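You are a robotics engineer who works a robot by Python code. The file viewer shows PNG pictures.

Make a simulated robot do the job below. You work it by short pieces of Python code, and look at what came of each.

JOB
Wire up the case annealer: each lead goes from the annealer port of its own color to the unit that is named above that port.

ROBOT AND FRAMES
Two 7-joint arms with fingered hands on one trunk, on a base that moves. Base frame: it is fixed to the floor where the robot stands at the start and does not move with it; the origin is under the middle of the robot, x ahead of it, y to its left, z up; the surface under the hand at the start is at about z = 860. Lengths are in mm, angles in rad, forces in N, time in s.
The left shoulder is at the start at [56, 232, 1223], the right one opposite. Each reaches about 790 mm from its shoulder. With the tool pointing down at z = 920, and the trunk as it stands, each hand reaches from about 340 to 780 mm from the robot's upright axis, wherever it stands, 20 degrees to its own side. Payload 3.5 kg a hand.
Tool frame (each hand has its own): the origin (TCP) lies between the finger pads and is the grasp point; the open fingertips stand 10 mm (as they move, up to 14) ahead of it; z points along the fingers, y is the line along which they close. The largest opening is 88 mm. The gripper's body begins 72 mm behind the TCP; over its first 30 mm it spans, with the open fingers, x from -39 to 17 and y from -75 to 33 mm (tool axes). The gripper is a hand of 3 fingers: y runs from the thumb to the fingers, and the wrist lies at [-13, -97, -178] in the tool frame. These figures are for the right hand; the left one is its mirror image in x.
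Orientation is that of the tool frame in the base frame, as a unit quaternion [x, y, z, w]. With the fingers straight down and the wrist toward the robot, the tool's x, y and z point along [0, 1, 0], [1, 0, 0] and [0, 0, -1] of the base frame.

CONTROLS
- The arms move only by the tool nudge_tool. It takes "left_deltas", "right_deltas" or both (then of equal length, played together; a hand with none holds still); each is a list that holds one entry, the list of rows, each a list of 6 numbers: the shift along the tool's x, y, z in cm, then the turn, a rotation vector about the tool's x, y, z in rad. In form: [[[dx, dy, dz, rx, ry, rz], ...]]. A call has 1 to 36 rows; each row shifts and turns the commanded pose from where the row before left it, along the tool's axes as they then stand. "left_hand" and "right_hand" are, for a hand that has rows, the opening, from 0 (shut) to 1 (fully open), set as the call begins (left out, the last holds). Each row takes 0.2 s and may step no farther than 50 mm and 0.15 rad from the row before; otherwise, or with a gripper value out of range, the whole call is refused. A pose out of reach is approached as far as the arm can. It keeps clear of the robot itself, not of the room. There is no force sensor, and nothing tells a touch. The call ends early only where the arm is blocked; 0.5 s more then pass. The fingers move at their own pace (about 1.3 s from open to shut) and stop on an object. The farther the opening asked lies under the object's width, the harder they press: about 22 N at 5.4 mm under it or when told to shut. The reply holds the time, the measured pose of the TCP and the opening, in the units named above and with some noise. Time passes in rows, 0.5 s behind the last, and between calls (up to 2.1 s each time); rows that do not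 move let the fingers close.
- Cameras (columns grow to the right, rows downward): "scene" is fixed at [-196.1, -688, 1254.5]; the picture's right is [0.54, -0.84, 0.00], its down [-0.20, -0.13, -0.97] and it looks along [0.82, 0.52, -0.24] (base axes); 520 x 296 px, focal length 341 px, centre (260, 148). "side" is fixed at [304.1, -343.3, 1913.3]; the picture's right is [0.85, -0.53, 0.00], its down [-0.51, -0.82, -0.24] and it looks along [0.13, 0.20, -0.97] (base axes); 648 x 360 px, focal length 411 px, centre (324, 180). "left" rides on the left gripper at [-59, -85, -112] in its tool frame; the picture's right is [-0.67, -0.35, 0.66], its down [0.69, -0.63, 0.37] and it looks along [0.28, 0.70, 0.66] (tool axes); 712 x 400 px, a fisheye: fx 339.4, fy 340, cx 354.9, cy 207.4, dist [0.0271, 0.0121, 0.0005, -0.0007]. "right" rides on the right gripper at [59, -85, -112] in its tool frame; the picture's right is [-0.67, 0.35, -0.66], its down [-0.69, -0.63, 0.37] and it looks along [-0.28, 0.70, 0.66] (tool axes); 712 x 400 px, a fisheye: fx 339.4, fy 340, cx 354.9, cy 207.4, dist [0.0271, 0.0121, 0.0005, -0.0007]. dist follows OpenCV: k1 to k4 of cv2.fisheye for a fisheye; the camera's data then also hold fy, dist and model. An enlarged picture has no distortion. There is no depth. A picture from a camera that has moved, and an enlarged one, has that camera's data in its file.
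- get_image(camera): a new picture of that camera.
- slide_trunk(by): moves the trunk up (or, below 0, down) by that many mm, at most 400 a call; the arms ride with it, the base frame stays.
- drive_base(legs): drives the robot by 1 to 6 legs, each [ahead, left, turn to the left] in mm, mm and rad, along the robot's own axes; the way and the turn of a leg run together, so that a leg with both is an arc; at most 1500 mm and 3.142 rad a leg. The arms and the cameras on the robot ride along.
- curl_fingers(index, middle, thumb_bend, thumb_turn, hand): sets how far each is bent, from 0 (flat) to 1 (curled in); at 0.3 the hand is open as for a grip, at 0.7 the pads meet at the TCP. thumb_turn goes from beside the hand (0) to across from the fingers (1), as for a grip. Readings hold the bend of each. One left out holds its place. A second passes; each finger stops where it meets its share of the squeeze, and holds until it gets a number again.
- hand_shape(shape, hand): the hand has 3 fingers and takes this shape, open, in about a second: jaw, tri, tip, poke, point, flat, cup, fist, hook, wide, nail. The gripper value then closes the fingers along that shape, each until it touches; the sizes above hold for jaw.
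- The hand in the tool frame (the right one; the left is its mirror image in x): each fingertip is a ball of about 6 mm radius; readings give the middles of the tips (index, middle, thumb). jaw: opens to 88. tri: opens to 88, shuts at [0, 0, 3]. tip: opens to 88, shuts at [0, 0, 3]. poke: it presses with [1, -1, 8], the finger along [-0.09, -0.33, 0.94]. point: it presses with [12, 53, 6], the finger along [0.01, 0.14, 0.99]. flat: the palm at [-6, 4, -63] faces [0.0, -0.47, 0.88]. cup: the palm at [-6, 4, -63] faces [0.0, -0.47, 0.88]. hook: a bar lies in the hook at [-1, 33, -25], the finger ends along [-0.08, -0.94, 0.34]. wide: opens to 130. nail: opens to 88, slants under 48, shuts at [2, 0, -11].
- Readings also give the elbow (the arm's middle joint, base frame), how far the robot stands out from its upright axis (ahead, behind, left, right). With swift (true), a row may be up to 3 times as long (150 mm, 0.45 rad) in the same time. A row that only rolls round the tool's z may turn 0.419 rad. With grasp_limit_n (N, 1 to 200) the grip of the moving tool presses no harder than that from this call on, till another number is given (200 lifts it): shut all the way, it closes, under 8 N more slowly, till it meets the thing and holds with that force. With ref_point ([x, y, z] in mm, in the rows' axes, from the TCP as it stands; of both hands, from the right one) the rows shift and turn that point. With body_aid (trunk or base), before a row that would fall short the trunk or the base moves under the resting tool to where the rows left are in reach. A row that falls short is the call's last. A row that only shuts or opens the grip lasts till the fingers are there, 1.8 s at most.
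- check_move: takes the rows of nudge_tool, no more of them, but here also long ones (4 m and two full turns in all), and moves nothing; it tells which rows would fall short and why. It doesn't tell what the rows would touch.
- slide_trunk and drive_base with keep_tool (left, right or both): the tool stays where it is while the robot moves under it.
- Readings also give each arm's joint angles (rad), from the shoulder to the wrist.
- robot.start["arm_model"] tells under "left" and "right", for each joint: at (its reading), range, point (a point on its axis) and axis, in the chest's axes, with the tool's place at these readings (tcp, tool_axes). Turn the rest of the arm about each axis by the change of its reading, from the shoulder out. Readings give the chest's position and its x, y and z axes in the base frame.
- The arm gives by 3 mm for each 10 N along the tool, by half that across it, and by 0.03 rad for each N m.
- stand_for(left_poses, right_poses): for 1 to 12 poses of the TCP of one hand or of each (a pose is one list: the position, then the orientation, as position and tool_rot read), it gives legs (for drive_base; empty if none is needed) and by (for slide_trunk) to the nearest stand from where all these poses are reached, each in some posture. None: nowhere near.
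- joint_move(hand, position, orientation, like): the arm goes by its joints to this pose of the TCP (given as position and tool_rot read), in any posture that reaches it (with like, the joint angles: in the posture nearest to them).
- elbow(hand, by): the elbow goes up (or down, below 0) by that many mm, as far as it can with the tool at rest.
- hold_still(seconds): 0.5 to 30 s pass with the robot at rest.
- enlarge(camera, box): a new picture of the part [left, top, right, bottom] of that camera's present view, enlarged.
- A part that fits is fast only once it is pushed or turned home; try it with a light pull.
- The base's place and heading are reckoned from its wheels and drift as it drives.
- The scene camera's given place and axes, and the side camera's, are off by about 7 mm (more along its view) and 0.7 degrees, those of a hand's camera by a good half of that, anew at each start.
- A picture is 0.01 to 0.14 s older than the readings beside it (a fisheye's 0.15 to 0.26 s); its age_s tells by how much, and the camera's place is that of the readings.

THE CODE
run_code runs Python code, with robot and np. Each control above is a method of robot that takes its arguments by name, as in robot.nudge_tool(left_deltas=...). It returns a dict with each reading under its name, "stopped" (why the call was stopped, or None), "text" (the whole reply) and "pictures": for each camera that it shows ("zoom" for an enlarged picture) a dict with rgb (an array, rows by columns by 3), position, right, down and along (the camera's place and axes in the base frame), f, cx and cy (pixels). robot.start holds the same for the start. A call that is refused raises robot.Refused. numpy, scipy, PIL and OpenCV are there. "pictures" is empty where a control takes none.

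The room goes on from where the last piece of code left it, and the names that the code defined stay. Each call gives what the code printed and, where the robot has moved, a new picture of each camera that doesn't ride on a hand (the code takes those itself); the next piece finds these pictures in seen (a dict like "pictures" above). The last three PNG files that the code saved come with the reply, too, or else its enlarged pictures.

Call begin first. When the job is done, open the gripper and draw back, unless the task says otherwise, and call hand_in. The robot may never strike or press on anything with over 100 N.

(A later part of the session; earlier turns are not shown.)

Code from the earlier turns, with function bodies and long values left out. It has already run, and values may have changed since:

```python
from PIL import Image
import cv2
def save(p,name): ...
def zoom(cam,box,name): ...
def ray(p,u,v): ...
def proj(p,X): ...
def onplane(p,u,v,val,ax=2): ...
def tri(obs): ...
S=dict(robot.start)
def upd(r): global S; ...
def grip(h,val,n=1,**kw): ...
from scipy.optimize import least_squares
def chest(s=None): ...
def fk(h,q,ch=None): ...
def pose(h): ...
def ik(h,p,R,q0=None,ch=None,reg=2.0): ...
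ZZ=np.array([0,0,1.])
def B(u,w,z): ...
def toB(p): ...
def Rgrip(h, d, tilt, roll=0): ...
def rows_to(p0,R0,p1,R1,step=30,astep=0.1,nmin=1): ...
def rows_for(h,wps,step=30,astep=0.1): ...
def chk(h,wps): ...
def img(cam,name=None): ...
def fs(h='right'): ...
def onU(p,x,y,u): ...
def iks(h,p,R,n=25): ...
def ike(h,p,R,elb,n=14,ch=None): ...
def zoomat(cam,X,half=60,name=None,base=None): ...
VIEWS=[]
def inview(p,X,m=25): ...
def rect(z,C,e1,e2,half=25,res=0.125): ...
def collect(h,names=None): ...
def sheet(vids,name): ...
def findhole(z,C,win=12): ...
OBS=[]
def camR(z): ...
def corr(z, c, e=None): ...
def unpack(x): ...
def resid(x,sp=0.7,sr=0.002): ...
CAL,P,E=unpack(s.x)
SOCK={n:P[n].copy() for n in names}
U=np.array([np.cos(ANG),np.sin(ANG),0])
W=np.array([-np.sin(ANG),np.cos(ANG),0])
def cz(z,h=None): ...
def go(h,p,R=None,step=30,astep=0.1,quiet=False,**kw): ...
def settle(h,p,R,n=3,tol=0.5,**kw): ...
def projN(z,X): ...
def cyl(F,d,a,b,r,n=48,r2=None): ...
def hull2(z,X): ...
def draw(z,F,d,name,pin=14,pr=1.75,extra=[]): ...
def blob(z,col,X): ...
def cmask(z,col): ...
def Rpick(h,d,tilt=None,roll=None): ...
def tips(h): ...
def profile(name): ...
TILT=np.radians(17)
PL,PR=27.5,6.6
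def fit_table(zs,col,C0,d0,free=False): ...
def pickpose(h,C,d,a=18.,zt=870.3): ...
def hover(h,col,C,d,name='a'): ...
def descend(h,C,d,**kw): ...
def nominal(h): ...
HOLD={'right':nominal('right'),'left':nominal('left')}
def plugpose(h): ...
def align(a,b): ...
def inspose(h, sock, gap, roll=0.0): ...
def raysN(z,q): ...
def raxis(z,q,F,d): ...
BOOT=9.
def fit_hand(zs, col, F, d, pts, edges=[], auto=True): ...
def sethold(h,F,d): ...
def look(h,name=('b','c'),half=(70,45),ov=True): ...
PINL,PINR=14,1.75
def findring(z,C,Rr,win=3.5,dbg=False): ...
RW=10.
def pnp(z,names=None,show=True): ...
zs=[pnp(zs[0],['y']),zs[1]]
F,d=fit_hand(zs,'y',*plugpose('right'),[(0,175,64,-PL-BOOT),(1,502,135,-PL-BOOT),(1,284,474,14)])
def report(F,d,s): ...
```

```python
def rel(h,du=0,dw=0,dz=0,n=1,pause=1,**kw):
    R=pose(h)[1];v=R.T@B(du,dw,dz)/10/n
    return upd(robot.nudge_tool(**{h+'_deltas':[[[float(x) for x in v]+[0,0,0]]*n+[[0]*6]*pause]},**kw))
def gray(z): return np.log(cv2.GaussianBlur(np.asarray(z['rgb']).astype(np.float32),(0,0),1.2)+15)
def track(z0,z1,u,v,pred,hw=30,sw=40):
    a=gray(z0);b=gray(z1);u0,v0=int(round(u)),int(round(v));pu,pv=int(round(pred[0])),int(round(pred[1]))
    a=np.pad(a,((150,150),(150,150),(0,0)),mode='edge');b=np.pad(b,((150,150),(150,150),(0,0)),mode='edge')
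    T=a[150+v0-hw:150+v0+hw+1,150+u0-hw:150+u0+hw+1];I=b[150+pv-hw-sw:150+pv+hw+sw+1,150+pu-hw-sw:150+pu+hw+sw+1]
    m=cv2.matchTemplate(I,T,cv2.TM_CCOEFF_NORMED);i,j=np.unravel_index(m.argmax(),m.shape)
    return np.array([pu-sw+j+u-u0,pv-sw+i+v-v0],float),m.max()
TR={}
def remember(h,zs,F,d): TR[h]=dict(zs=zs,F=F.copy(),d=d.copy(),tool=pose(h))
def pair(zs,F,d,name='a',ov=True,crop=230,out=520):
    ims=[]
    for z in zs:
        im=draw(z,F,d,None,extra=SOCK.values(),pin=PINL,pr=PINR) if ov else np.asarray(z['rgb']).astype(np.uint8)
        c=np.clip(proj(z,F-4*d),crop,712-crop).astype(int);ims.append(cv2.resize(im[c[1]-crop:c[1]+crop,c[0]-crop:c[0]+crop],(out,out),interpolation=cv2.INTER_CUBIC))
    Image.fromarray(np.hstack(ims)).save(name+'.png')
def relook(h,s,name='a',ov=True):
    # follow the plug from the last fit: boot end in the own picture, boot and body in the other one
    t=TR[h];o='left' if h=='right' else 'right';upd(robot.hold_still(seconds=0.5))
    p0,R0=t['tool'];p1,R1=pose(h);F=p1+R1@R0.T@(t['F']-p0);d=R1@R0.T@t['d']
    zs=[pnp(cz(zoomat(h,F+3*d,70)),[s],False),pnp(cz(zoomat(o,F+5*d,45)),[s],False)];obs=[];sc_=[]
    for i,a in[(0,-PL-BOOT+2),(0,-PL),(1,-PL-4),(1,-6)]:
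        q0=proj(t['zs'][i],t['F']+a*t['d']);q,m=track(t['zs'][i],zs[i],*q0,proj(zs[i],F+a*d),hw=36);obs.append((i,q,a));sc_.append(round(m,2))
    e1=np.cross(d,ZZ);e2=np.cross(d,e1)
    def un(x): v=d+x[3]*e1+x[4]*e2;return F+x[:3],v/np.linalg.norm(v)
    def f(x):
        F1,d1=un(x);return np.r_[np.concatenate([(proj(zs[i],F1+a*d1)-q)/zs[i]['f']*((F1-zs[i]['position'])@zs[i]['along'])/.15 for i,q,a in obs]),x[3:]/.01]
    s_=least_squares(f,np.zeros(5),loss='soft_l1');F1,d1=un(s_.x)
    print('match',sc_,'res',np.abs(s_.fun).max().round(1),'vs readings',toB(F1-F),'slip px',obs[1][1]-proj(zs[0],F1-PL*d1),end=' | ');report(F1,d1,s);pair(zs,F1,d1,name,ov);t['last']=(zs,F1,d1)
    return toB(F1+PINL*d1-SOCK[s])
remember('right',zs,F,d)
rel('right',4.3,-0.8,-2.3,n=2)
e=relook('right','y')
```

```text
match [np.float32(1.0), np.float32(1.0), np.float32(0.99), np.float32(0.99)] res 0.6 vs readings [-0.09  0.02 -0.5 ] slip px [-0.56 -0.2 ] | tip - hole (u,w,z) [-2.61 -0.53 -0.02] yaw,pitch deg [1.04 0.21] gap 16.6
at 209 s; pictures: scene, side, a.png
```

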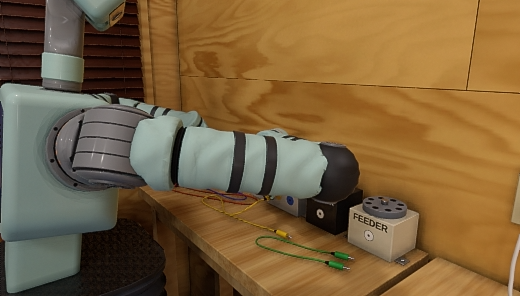

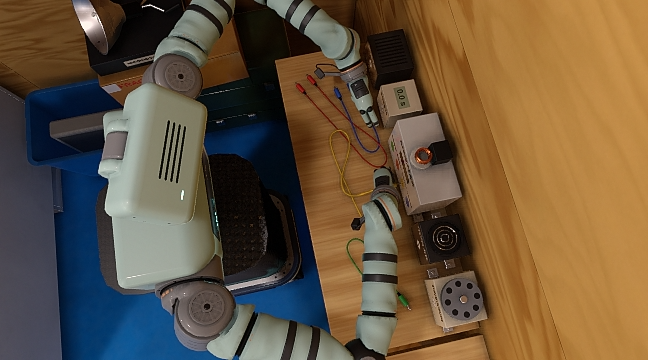

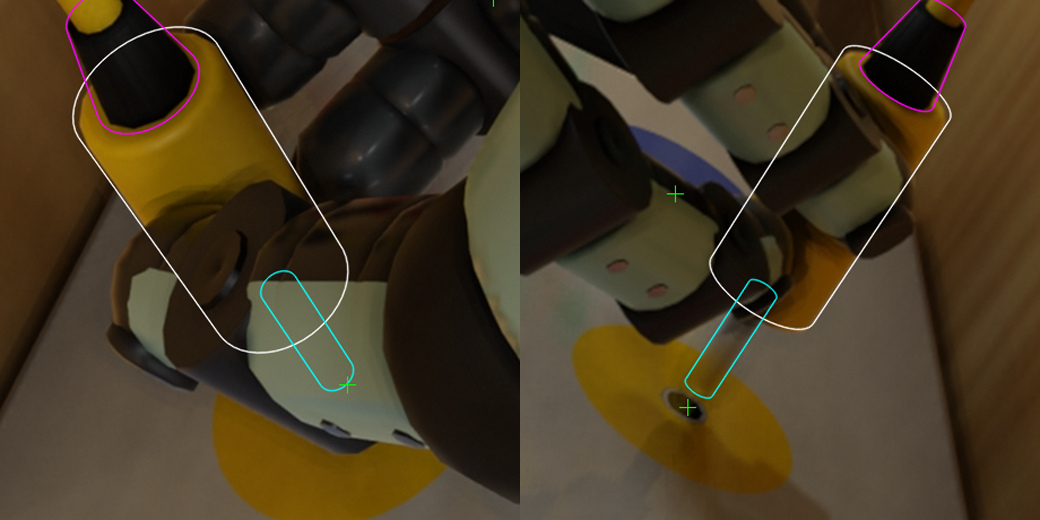

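```python
rel('right',6,0.4,0,n=4)
e=relook('right','y',ov=False);fs()
```

```text
match [np.float32(0.99), np.float32(0.98), np.float32(0.95), np.float32(0.97)] res 15.9 vs readings [-0.3  -0.05 -2.92] slip px [-0.86  0.13] | tip - hole (u,w,z) [ 2.14  0.06 -0.55] yaw,pitch deg [1.2  0.82] gap 11.9
jaw [[5.3, 9.0, 3.7], [-10.2, 7.9, 2.9], [-0.3, -13.7, 3.4]] [0.67, 0.68, 0.67, 1.0] 5.2
at 211 s; pictures: scene, side, a.png
```

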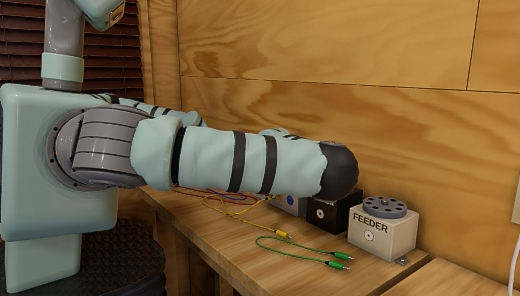

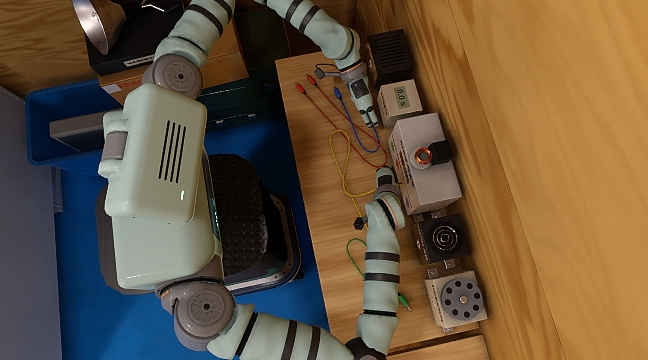

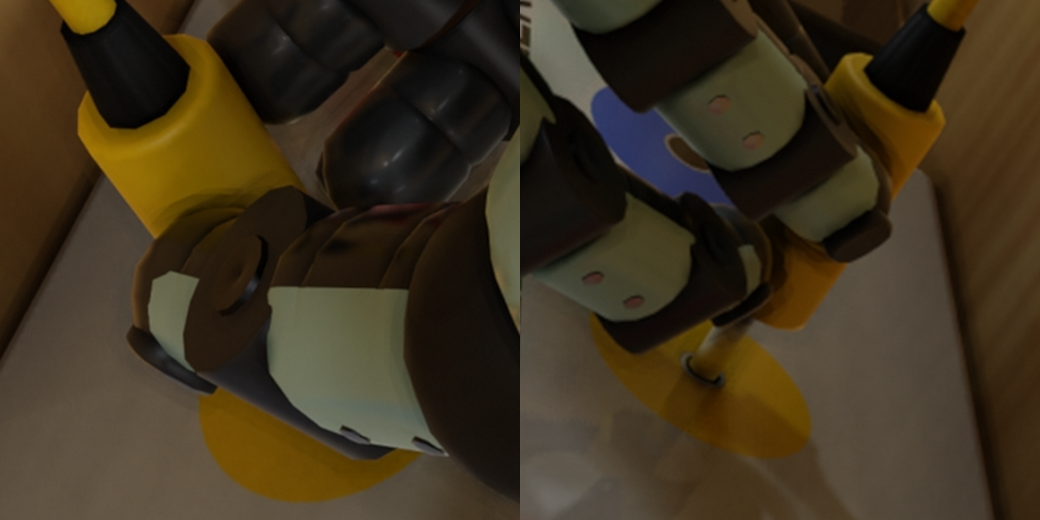

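```python
def st(h): 
    p,R=pose(h);print('tcp',toB(p),'plug by readings',[toB(v) for v in plugpose(h)],'w',S[h+'_grip_width'])
st('right')
rel('right',4,0,-1.5,n=4);st('right')
e=relook('right','y',ov=False);fs()
```

```text
tcp [619.47 -23.12 908.4 ] plug by readings [array([636.56, -25.46, 900.37]), array([ 1., -0.,  0.])] w 5.2
tcp [623.4 -23.4 906.6] plug by readings [array([640.49, -25.73, 898.57]), array([ 1., -0.,  0.])] w 4.7
match [np.float32(0.54), np.float32(0.35), np.float32(0.71), np.float32(0.38)] res 42.5 vs readings [0.83 1.88 4.14] slip px [11.78 16.9 ] | tip - hole (u,w,z) [7.02 1.76 5.77] yaw,pitch deg [1.11 5.1 ] gap 6.9
jaw [[5.3, 9.0, 3.7], [-10.0, 8.9, 2.8], [-0.7, -9.8, 3.3]] [0.67, 0.67, 0.68, 1.0] 4.8
at 213 s; pictures: scene, side, a.png
```

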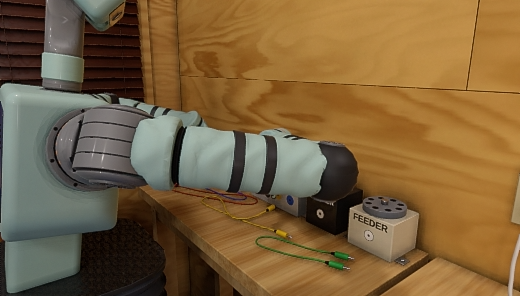

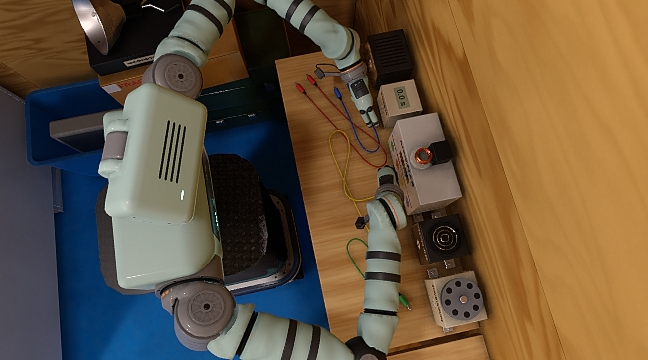

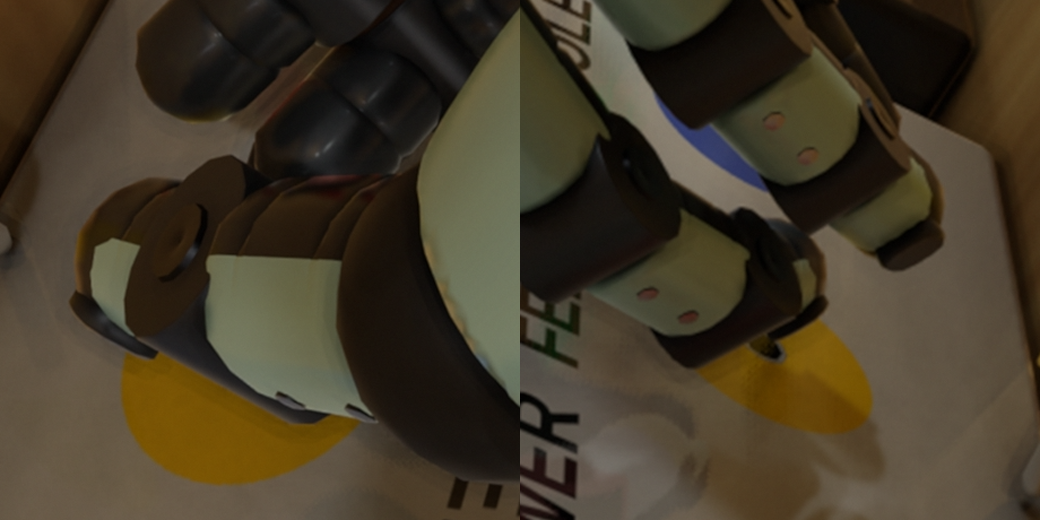

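```python
rel('right',-25,0,15,n=3,right_hand=0.3,grasp_limit_n=200)
go('right',B(570,-70,940),Rgrip('right',U-0.5*W,TILT));upd(robot.hold_still(seconds=0.5))
img('right','a');img('left','b');
```

```text
right at [570.52 -72.55 939.4 ] err [ 0.52 -2.55 -0.6 ] rot [ 0.34 -0.26  0.29] w 23.4 elb [ 415. -422. 1128.] q [ 1.38  1.03 -1.19  2.16  1.31 -1.18  0.68]
at 216 s; pictures: scene, side, a.png, b.png
```

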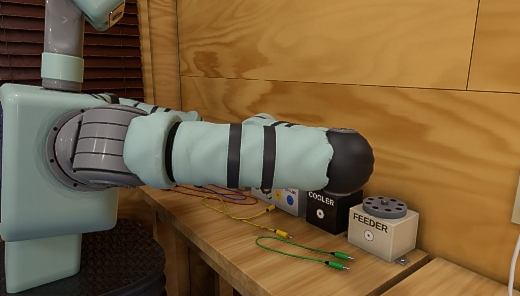

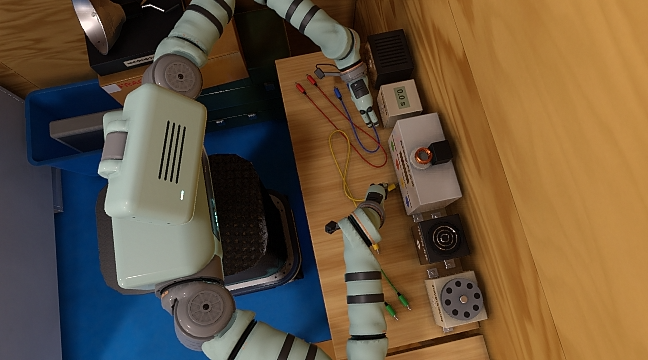

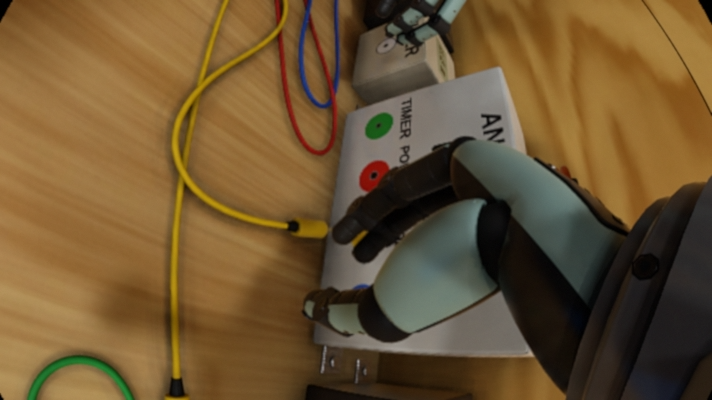

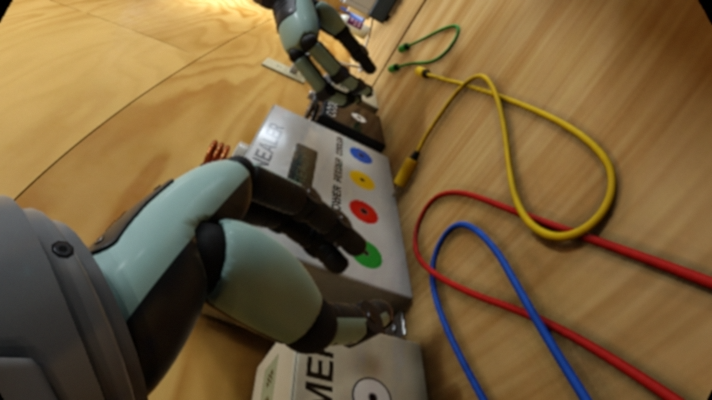

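```python
TILT=np.radians(28);ROLL=0.
def PN(h): return np.array([2.0 if h=='right' else -2.0,-0.3,-11.5])
def pickpose(h,C,d,a=17.,zt=867.5):
    R=Rgrip(h,d,TILT);q=C+d*(PL/2-a);q[2]=zt
    return q-R@PN(h),R
def nominal(h):
    sg=-1 if h=='right' else 1
    dt=np.array([sg*np.cos(TILT),0,np.sin(TILT)]);return PN(h)+17*dt,dt
upd(robot.hand_shape(shape='nail',hand='right'));grip('right',0.28,n=2);fs()
pl=cz(img('right'),'right');C=onplane(pl,311,229,867);d=C-onplane(pl,290,226,867);d/=np.linalg.norm(d);print(toB(C),toB(d))
def hover(h,col,C,d,name='a'):
    p,R=pickpose(h,C,d);side=R[:,1].copy();side[2]=0
    go(h,p+45*ZZ+10*side-12*d,R,**{h+'_hand':0.28});upd(robot.hold_still(seconds=0.5))
    z=cz(zoomat(h,C,65));C,d=fit_table([z],col,C,d);Image.fromarray(cv2.resize(draw(z,C+d*PL/2,d,None,pin=PINL,pr=PINR),(480,480),interpolation=cv2.INTER_AREA)).save(name+'.png');return C,d
C,d=hover('right','y',C,d)
```

```text
nail [[1.7, 18.0, -11.1], [-8.6, -3.7, -39.4], [1.2, -19.0, -11.0]] [0.7, 0.93, 0.5, 1.0] 24.7
[622.12 -25.87 867.  ] [0.96 0.26 0.  ]
right at [613.63 -17.91 905.  ] err [2.03 0.17 1.71] rot [0.15 0.15 0.12] w 24.8 elb [ 432. -388. 1094.] q [ 1.33  0.87 -1.2   1.79  1.71 -0.84 -0.65]
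plug y [620.02 -26.01 867.2 ] dir [0.96 0.28 0.  ] L,r 27.5 6.39 rms 0.08
at 221 s; pictures: scene, side, a.png
```

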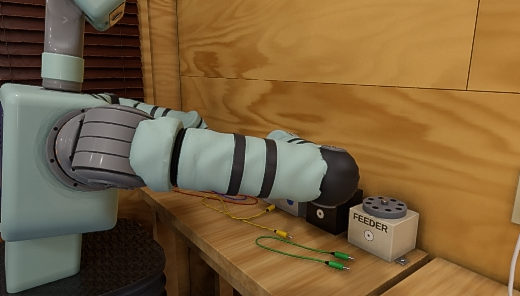

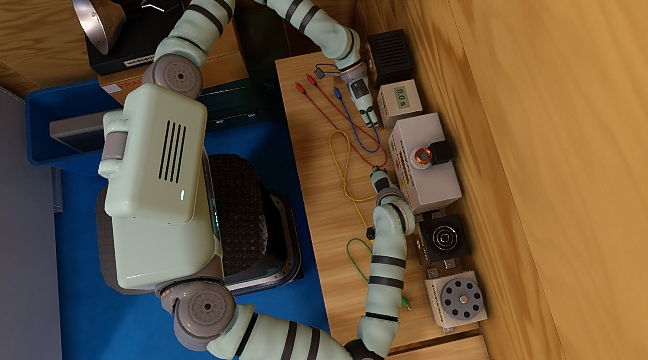

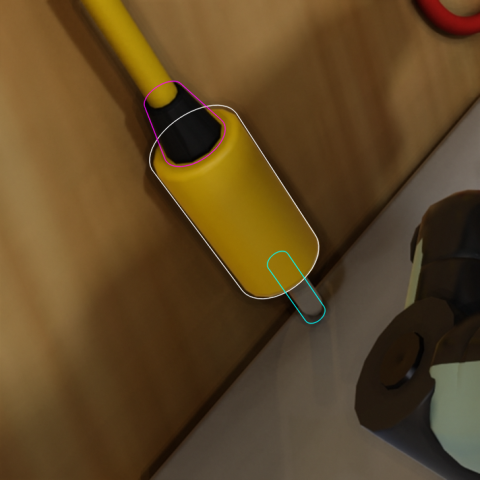

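```python
p,R=pickpose('right',C,d)
go('right',p+16*ZZ,R,quiet=True);settle('right',p+14*ZZ,R,n=2,tol=1)
go('right',p+5*ZZ,R,step=4)
for i in range(3):
    rel('right',0,0,-2);print(toB(pose('right')[0]-p),tips('right')[[0,2]].ravel(),S['right_bend'])
upd(robot.hold_still(seconds=0.5))
def raw2(h,X,name='a',half=(55,40),out=520):
    o='left' if h=='right' else 'right'
    zs=[cz(zoomat(h,X,half[0])),cz(zoomat(o,X,half[1]))]
    Image.fromarray(np.hstack([cv2.resize(np.asarray(z['rgb']).astype(np.uint8),(out,out),interpolation=cv2.INTER_AREA) for z in zs])).save(name+'.png');return zs
zs=raw2('right',C)
```

```text
right settled [625.44 -26.38 871.7 ] err [ 1.75 -1.77 -0.59] rot [ 0.08 -0.25 -0.2 ] elb [ 430. -382. 1075.]
right at [625.04 -22.05 866.3 ] err [1.34 2.56 3.01] rot [ 0.08 -0.25 -0.2 ] w 24.8 elb [ 432. -380. 1065.] q [ 1.25  0.81 -1.2   1.7   1.72 -0.81 -0.79]
[2.   2.8  4.01] [613.36  -5.51 871.21 624.99 -41.81 871.42] [0.7, 0.93, 0.5, 1.0]
[2.13 1.57 2.81] [613.49  -6.74 870.01 625.11 -43.04 870.22] [0.7, 0.93, 0.5, 1.0]
[1.77 1.97 1.51] [613.13  -6.34 868.71 624.76 -42.64 868.92] [0.7, 0.93, 0.5, 1.0]
at 226 s; pictures: scene, side, a.png
```

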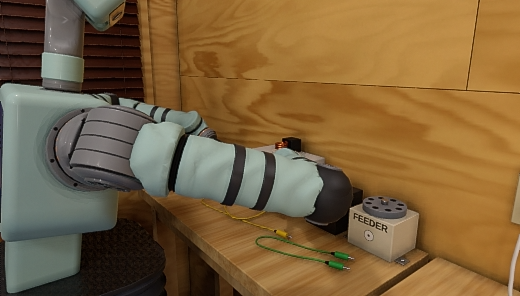

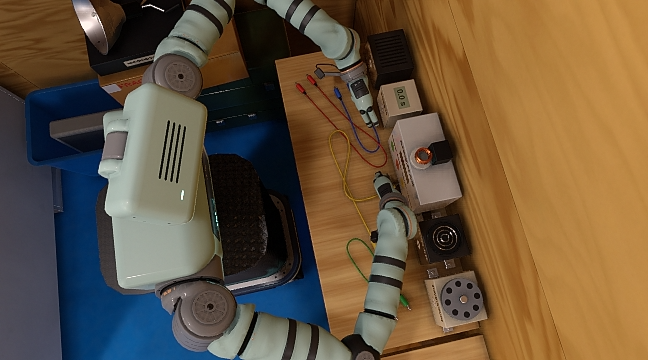

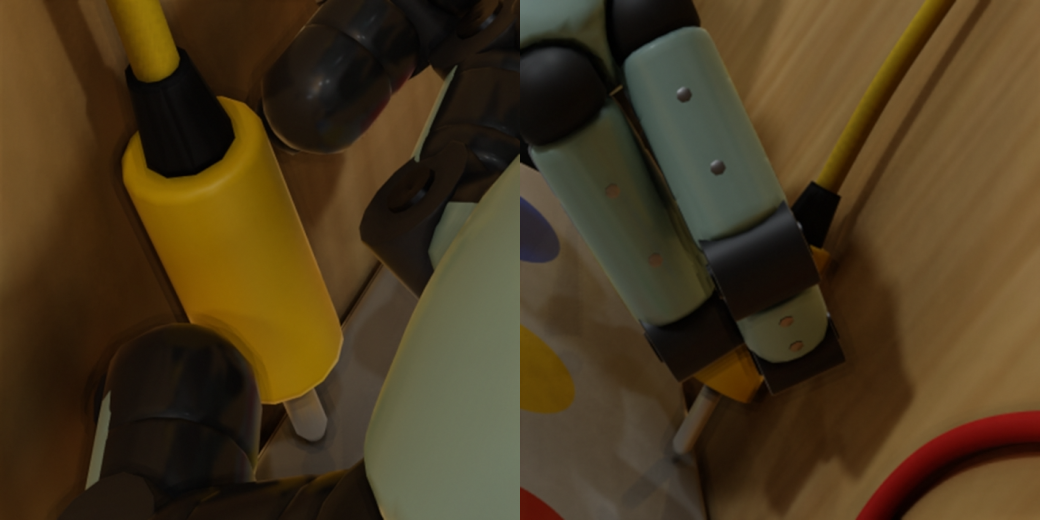

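```python
rel('right',-1,-1.5,-1.5);print(toB(pose('right')[0]-p),tips('right')[[0,2]].ravel())
grip('right',0.0,n=1,grasp_limit_n=5);fs();grip('right',0.0,n=3);fs();print(toB(pose('right')[0]-p))
rel('right',-8,0,32,n=4);fs()
upd(robot.hold_still(seconds=0.5))
HOLD['right']=nominal('right')
zs=raw2('right',plugpose('right')[0]-10*d,'a')
grip('right',0.0,n=5,grasp_limit_n=20);fs();upd(robot.hold_still(seconds=2));fs()
zs2=raw2('right',plugpose('right')[0]-10*d,'b')
```

```text
[ 0.51 -0.41 -0.49] [611.87  -8.69 866.68 623.48 -45.   866.95]
nail [[2.2, 11.8, -11.3], [-8.4, -3.7, -39.6], [2.5, -13.6, -11.4]] [0.73, 0.93, 0.5, 1.0] 15.8
nail [[2.5, 8.8, -11.6], [-6.7, -3.8, -44.6], [2.3, -13.1, -11.9]] [0.74, 0.97, 0.5, 1.0] 9.7
[ 0.1  -0.45 -0.39]
nail [[3.0, 9.0, -10.3], [-6.5, -3.3, -45.0], [2.3, -13.1, -11.9]] [0.74, 0.97, 0.5, 1.0] 9.0
nail [[4.1, 8.2, -10.1], [-7.2, -2.1, -49.1], [1.9, -12.3, -11.6]] [0.74, 1.0, 0.5, 1.0] 7.8
nail [[4.1, 8.2, -10.1], [-7.2, -2.1, -49.1], [1.9, -12.3, -11.6]] [0.74, 1.0, 0.5, 1.0] 7.8
at 233 s; pictures: scene, side, a.png, b.png
```

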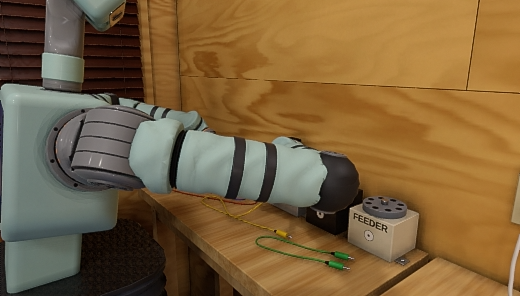

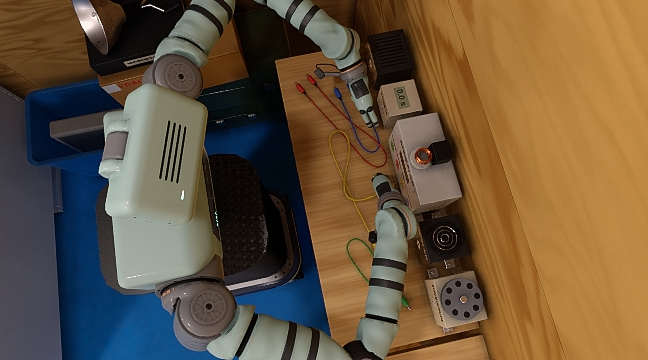

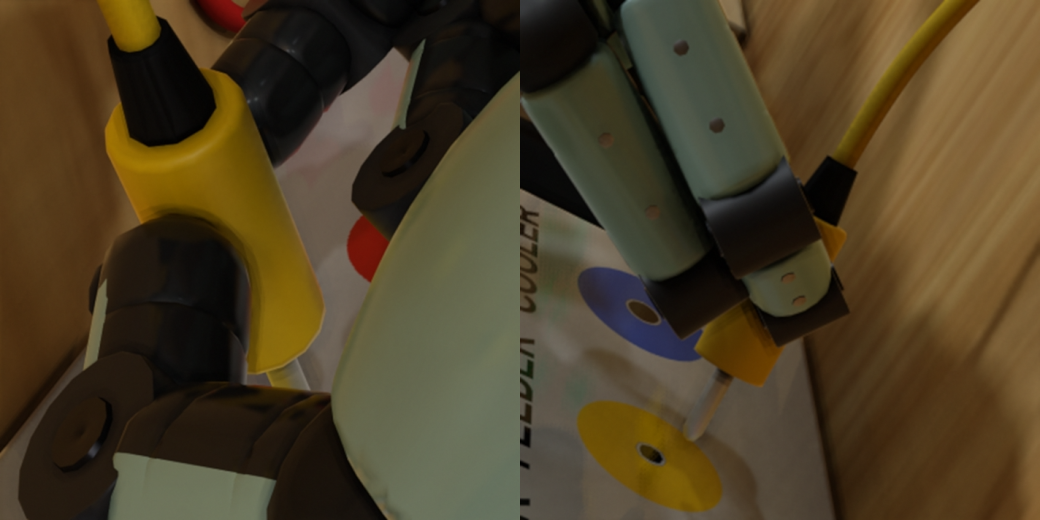

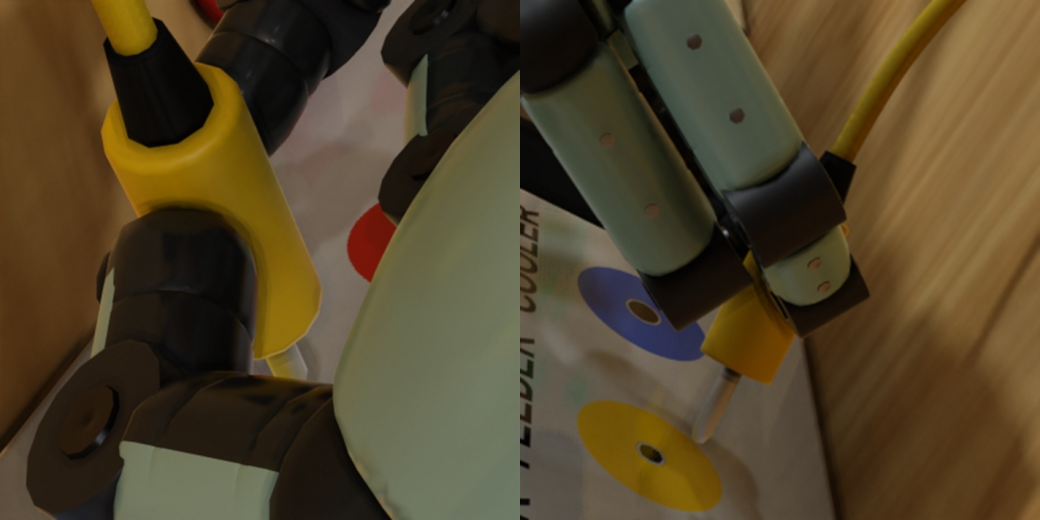

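```python
k=712/520
def P2(i,u,v,a): return (i,(u-520*i)*k,v*k,a)
zs=[pnp(z) for z in zs2]
F,d=fit_hand(zs,'y',*plugpose('right'),[P2(0,130,34,-PL-BOOT),P2(1,837,162,-PL-BOOT),P2(1,700,441,14)],[P2(0,118,190,PR),P2(0,318,275,PR),P2(0,245,105,PR),P2(1,792,345,PR),P2(1,712,322,PR)])
sethold('right',F,d);print(nominal('right'));report(F,d,'y');pair(zs,F,d,'a',crop=330)
```

```text
pnp ['r*'] [ 0.47 -0.45 -0.34] [-0.03  0.01 -0.04]
pnp ['y', 'b*'] [ 0.03 -0.58  0.63] [-0.1  -0.    0.06]
fit F [625.   -23.49 896.96] d [ 0.95  0.31 -0.01] res [ 1.68  1.27  2.01 -1.7  -1.94  0.21  1.39  1.25 -1.09  0.35 -0.2 ] [(0, 75), (0, 181), (1, 66), (1, 30)]
hold (array([-11.7 ,  -1.38,  -2.48]), array([-0.88,  0.04,  0.48])) pitch 28.6 yaw 2.1
(array([-13.01,  -0.3 ,  -3.52]), array([-0.88,  0.  ,  0.47]))
tip - hole (u,w,z) [-8.83  6.19 -3.32] yaw,pitch deg [18.  -0.7] gap 22.1
at 233 s; pictures: a.png
```

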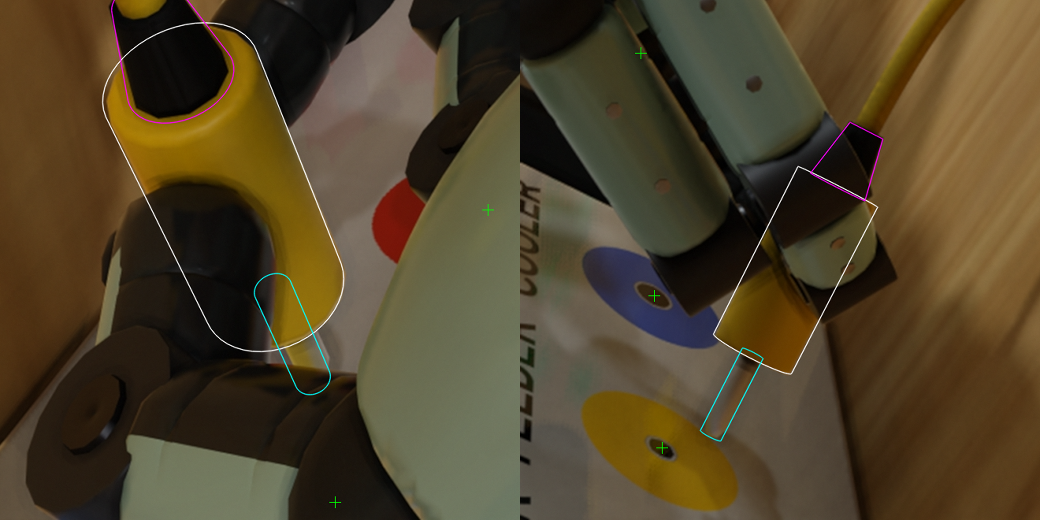

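```python
def approach(h,s,gap=21):
    p,R=inspose(h,s,gap)
    go(h,p-8*U,R,step=12,quiet=True);go(h,p,R,step=4);upd(robot.hold_still(seconds=0.6));fs(h)
    return shots(h,s)
def shots(h,s,name='a'):
    o='left' if h=='right' else 'right';F,d=plugpose(h)
    zs=[pnp(cz(zoomat(h,F+3*d,70))),pnp(cz(zoomat(o,F+5*d,45)))]
    Image.fromarray(np.hstack([np.asarray(z['rgb']).astype(np.uint8) for z in zs])).save(name+'.png')
    for i,z in enumerate(zs): print(i,'boot end',proj(z,F-(PL+BOOT)*d)+[712*i,0],'tip',proj(z,F+PINL*d)+[712*i,0])
    return zs
def Q(u,v,a): return (int(u>=712),u%712,v,a)
zs=approach('right','y')
```

```text
right at [617.83 -24.47 892.5 ] err [ 0.75 -0.9   0.17] rot [ 0.13  0.3  -0.1 ] w 6.9 elb [ 433. -386. 1086.] q [ 1.31  0.85 -1.23  1.89  1.25 -0.89 -0.01]
nail [[3.0, 7.6, -10.7], [-7.2, -2.1, -49.1], [4.0, -13.1, -11.0]] [0.74, 1.0, 0.5, 1.0] 6.9
pnp ['r*'] [-0.45  0.1  -0.76] [-0.01  0.06  0.03]
pnp ['y'] [ 0.04 -0.24  0.76] [-0.09 -0.01 -0.01]
0 boot end [209.52  37.97] tip [373.96 400.93]
1 boot end [1223.64  145.1 ] tip [1008.13  477.61]
at 236 s; pictures: scene, side, a.png
```

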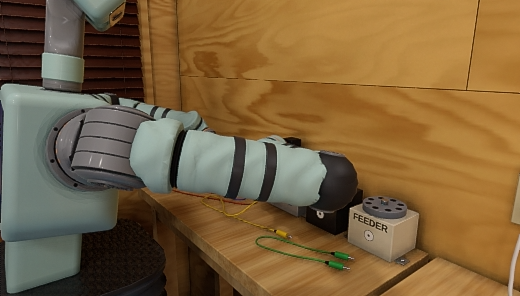

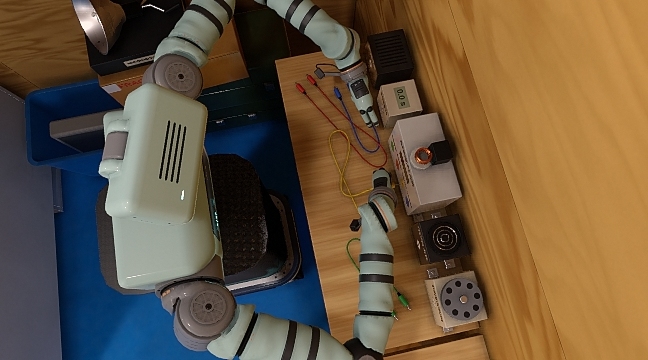

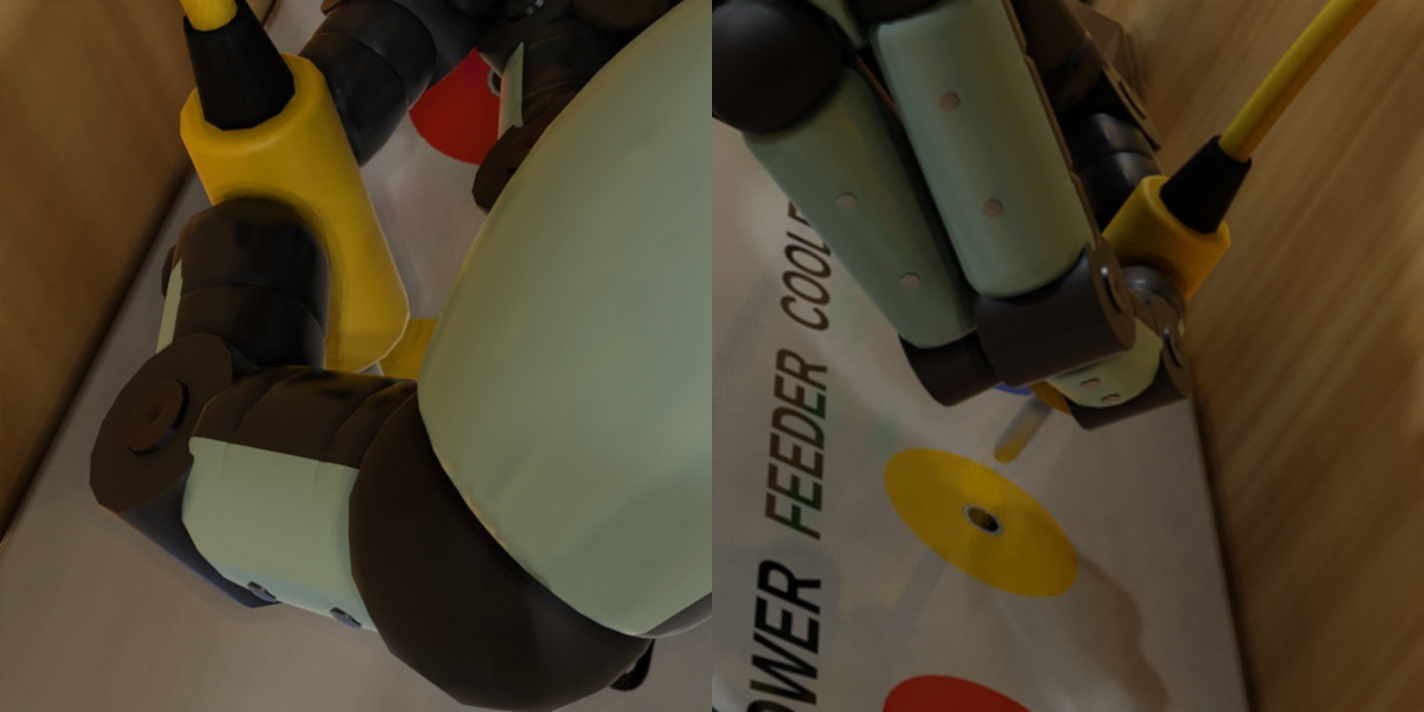

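```python
F,d=fit_hand(zs,'y',*plugpose('right'),[Q(210,11,-PL-BOOT),Q(1235,149,-PL-BOOT),Q(1000,459,14)],[(0,186,148,PR),(0,208,196,PR),(0,335,110,PR),(0,402,285,PR),(1,1226-712,258,PR),(1,1105-712,232,PR)])
sethold('right',F,d);report(F,d,'y');remember('right',zs,F,d)
upd(robot.hold_still(seconds=2));e=relook('right','y');fs()
```

```text
fit F [625.63 -26.81 901.24] d [ 1.   -0.09  0.03] res [ 0.54 -0.34 -0.62  0.4   0.66 -0.32 -1.04 -1.23 -0.76 -0.11  1.48 -1.72] [(0, 40), (0, 94), (1, 48), (1, 39)]
hold (array([-11.31,  -2.22,  -3.73]), array([-0.89, -0.05,  0.44])) pitch 26.3 yaw -2.9
tip - hole (u,w,z) [-7.54 -2.76  1.6 ] yaw,pitch deg [-5.08  1.92] gap 21.5
pnp: no hole
match [np.float32(0.98), np.float32(0.99), np.float32(1.0), np.float32(1.0)] res 6.6 vs readings [ 0.93 -0.83  0.13] slip px [4.82 0.11] | tip - hole (u,w,z) [-6.61 -3.6   1.5 ] yaw,pitch deg [-5.12  0.6 ] gap 20.5
nail [[3.0, 7.6, -10.7], [-7.2, -2.1, -49.1], [1.8, -13.2, -11.3]] [0.74, 1.0, 0.5, 1.0] 6.9
at 239 s; pictures: scene, side, a.png
```

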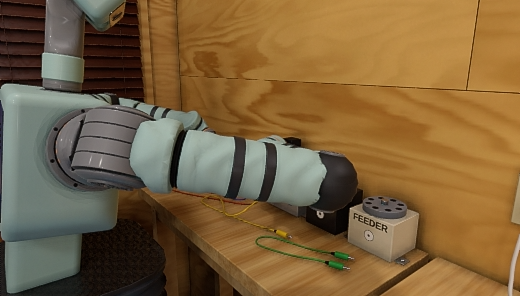

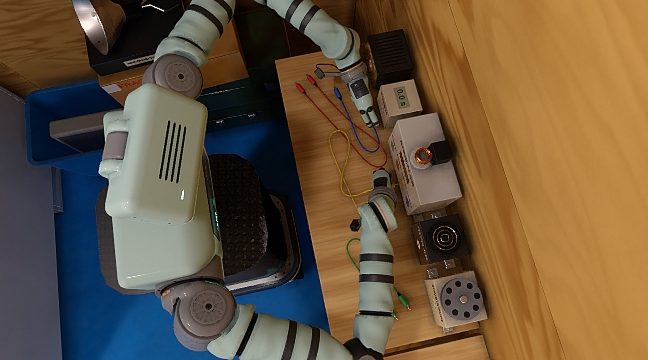

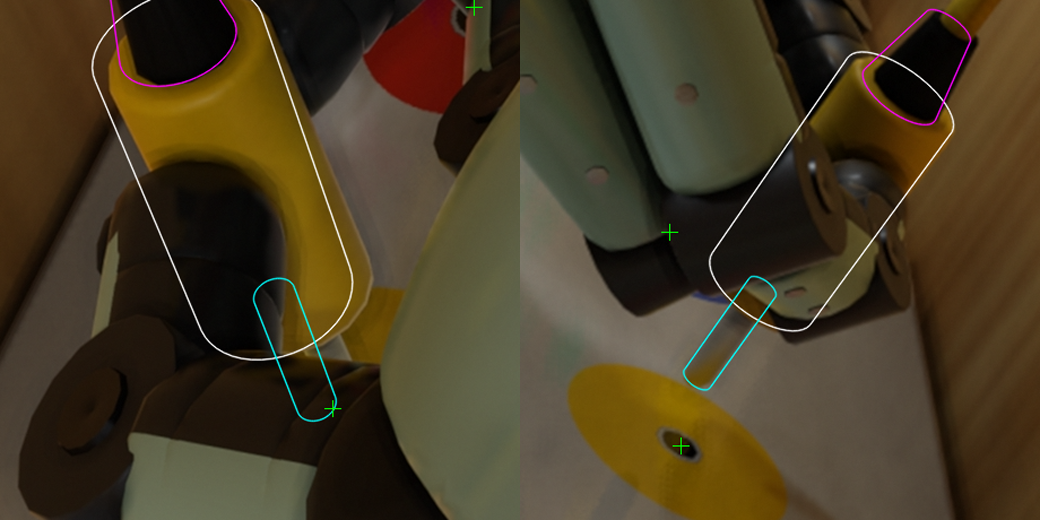

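```python
def two(h,F,d,show=True):
    o='left' if h=='right' else 'right'
    return [pnp(cz(zoomat(h,F-7*d,80)),None,show),pnp(cz(zoomat(o,F+0*d,45)),None,show)]
def shots(h,s,name='a'):
    F,d=plugpose(h);zs=two(h,F,d)
    Image.fromarray(np.hstack([np.asarray(z['rgb']).astype(np.uint8) for z in zs])).save(name+'.png')
    for i,z in enumerate(zs): print(i,'boot end',proj(z,F-(PL+BOOT)*d)+[712*i,0],'tip',proj(z,F+PINL*d)+[712*i,0])
    return zs
def relook(h,s,name='a',ov=True):
    t=TR[h];upd(robot.hold_still(seconds=0.5))
    p0,R0=t['tool'];p1,R1=pose(h);F=p1+R1@R0.T@(t['F']-p0);d=R1@R0.T@t['d']
    zs=two(h,F,d,False);obs=[];sc_=[]
    for i,a in[(0,-PL-BOOT+1),(0,-PL+1),(0,-3),(1,-PL-BOOT+1),(1,-PL),(1,-4)]:
        q0=proj(t['zs'][i],t['F']+a*t['d']);q,m=track(t['zs'][i],zs[i],*q0,proj(zs[i],F+a*d),hw=34)
        sc_.append(round(float(m),2))
        if m>.8: obs.append((i,q,a))
    e1=np.cross(d,ZZ);e2=np.cross(d,e1)
    def un(x): v=d+x[3]*e1+x[4]*e2;return F+x[:3],v/np.linalg.norm(v)
    def f(x):
        F1,d1=un(x);return np.r_[np.concatenate([(proj(zs[i],F1+a*d1)-q)/zs[i]['f']*((F1-zs[i]['position'])@zs[i]['along'])/.15 for i,q,a in obs]),x[:3]/3,x[3:]/.03]
    s_=least_squares(f,np.zeros(5),loss='soft_l1');F1,d1=un(s_.x)
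    print('match',sc_,'res',np.abs(s_.fun).max().round(1),'vs readings',toB(F1-F),end=' | ');report(F1,d1,s);pair(zs,F1,d1,name,ov,crop=280);t['last']=(zs,F1,d1)
    return toB(F1+PINL*d1-SOCK[s])
def correct(h,s,F,d,gap):
    # relative move that takes the measured plug (F,d) onto the socket's axis
    p,R=pose(h);A=align(d,U);p1=SOCK[s]-U*gap+A@(p-F)
    rows=rows_to(p,R,p1,A@R,step=3,astep=.04)+[[0]*6]
    upd(robot.nudge_tool(**{h+'_deltas':[rows]}));upd(robot.hold_still(seconds=0.5))
correct('right','y',F,d,19.5);zs=shots('right','y')
```

```text
pnp ['r*'] [-0.63  0.31 -0.55] [-0.    0.04  0.04]
pnp ['y'] [ 0.08 -0.25  0.88] [-0.11 -0.01 -0.01]
0 boot end [249.05 109.62] tip [392.56 468.4 ]
1 boot end [1201.79  177.48] tip [984.77 508.16]
at 240 s; pictures: scene, side, a.png
```

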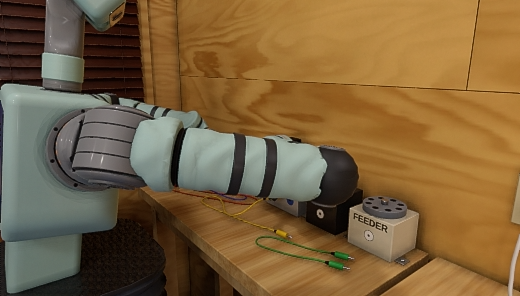

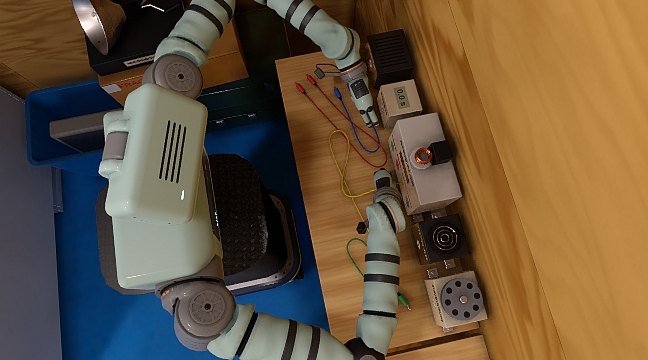

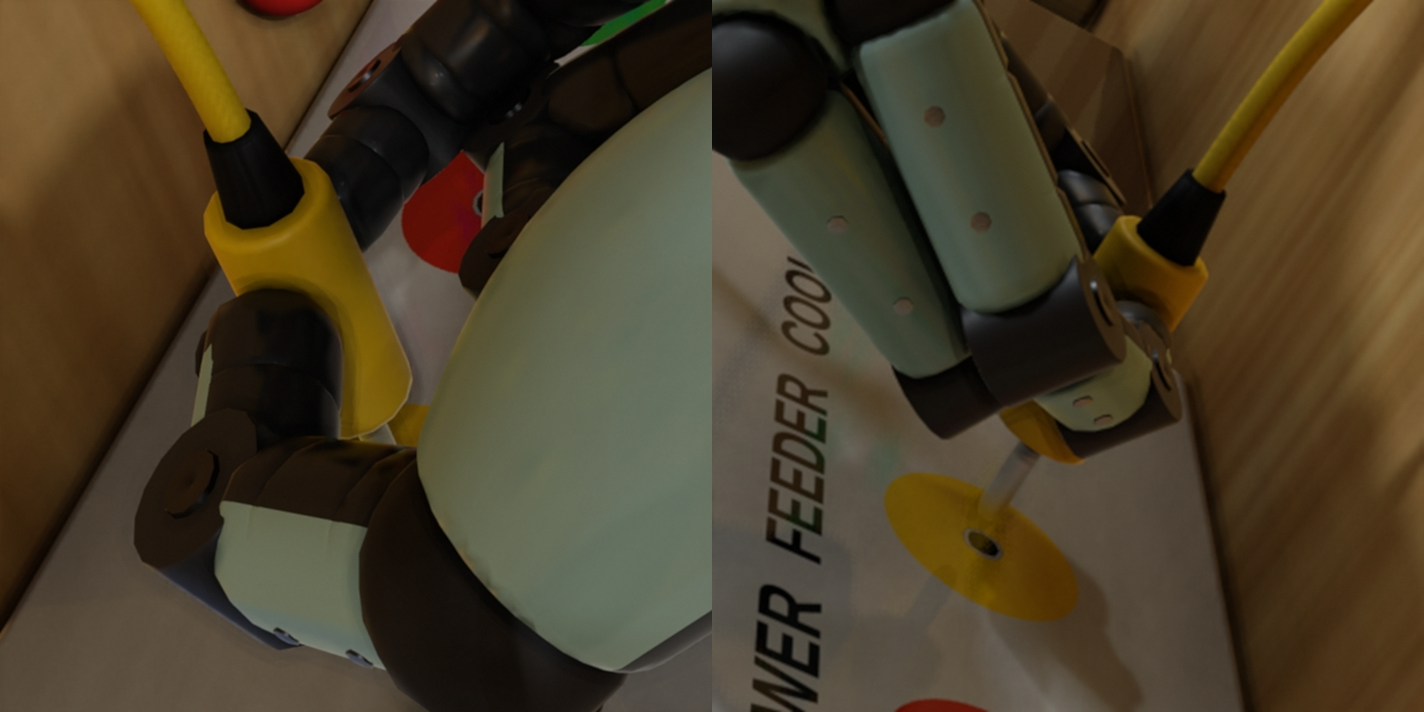

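```python
F,d=fit_hand(zs,'y',*plugpose('right'),[Q(229,126,-PL-BOOT),Q(1209,181,-PL-BOOT),Q(986,516,14)],[(0,210,246,PR),(0,232,287,PR),(0,338,205,PR),(0,405,362,PR),(1,1203-712,286,PR),(1,1096-712,255,PR),(0,392,431,1.75)])
sethold('right',F,d);report(F,d,'y');remember('right',zs,F,d);pair(zs,F,d,'a',crop=280)
```

```text
fit F [628.57 -24.86 902.13] d [1.   0.04 0.02] res [ 0.03  0.71 -0.51 -0.24  0.46 -0.5  -1.32 -1.77 -1.3  -1.51 -1.1  -2.14  1.5 ] [(0, 22), (0, 52), (1, 29), (1, 41)]
hold (array([-11.44,  -2.62,  -2.68]), array([-0.9 , -0.01,  0.43])) pitch 25.5 yaw -0.4
tip - hole (u,w,z) [-4.56  1.01  2.28] yaw,pitch deg [2.4  1.09] gap 18.5
at 240 s; pictures: a.png
```

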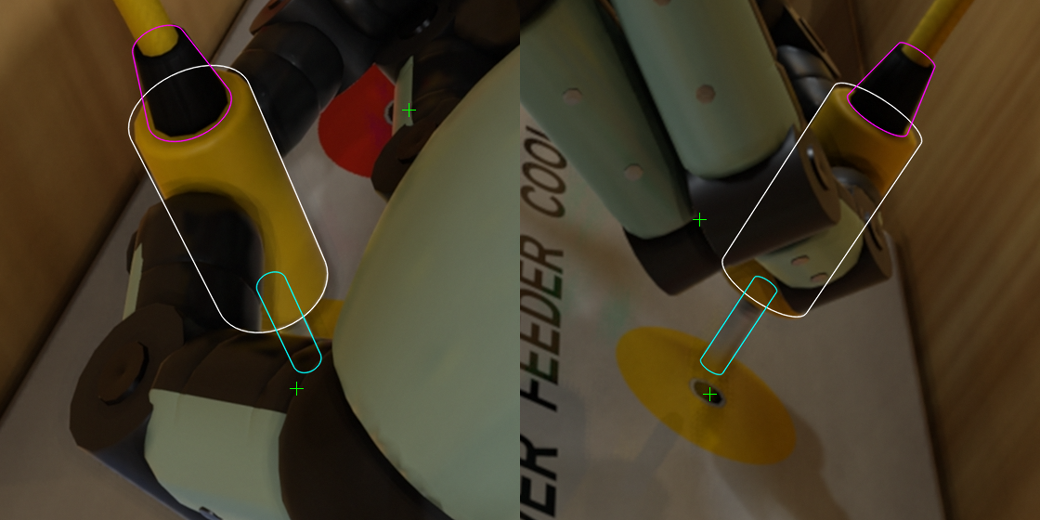

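```python
PR=6.45
rel('right',2,-1.0,-2.3,n=2)
e=relook('right','y')
```

```text
pnp: no hole
match [1.0, 1.0, 1.0, 1.0, 1.0, 0.99] res 6.7 vs readings [ 0.89 -0.79  2.02] | tip - hole (u,w,z) [-1.64 -0.9  -0.58] yaw,pitch deg [2.63 0.33] gap 15.6
at 241 s; pictures: scene, side, a.png
```

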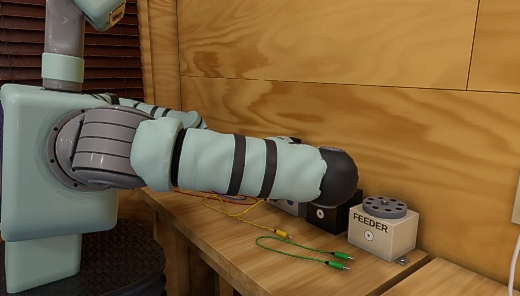

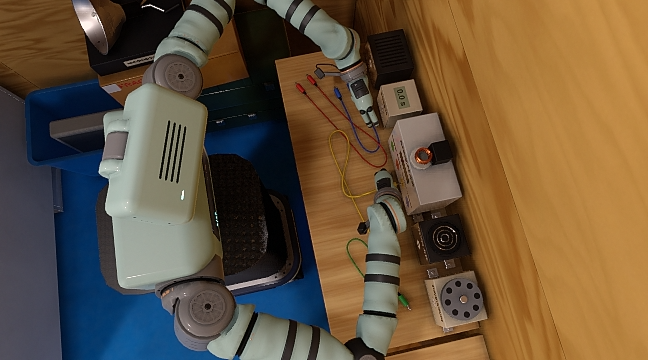

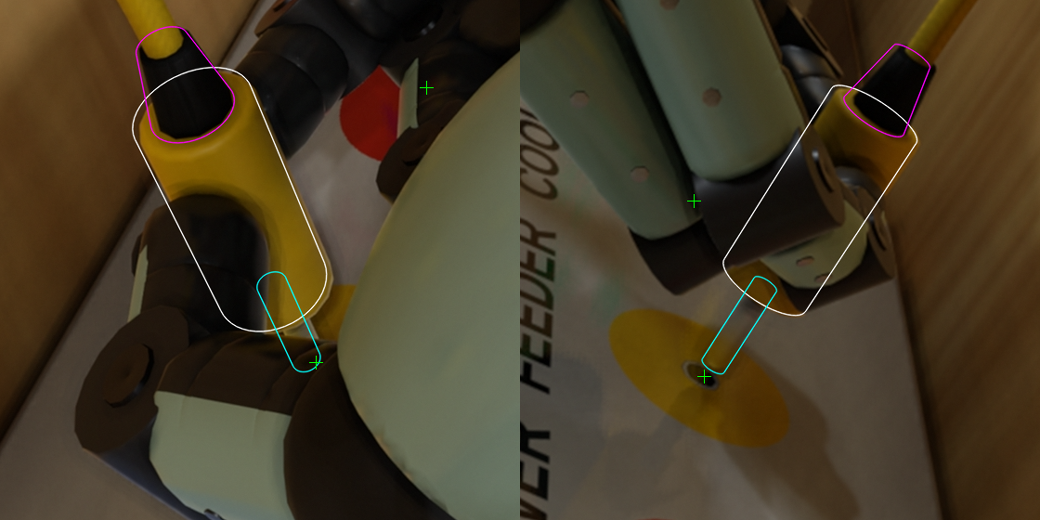

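```python
st('right');rel('right',0.5,0.3,0.5,n=1);rel('right',5,0,0,n=4);st('right')
e=relook('right','y',ov=False);fs()
```

```text
tcp [621.45 -23.89 889.9 ] plug by readings [array([630.59, -26.04, 897.43]), array([1.  , 0.04, 0.02])] w 6.9
tcp [626.05 -23.07 890.1 ] plug by readings [array([635.19, -25.22, 897.63]), array([1.  , 0.04, 0.02])] w 6.8
pnp: no hole
match [1.0, 1.0, 1.0, 1.0, 0.99, 0.98] res 9.5 vs readings [ 0.06 -1.06  1.21] | tip - hole (u,w,z) [ 2.15 -0.43 -1.16] yaw,pitch deg [2.67 0.45] gap 11.8
nail [[3.0, 7.6, -10.7], [-7.2, -2.1, -49.1], [1.8, -13.2, -11.3]] [0.74, 1.0, 0.5, 1.0] 6.8
at 243 s; pictures: scene, side, a.png
```

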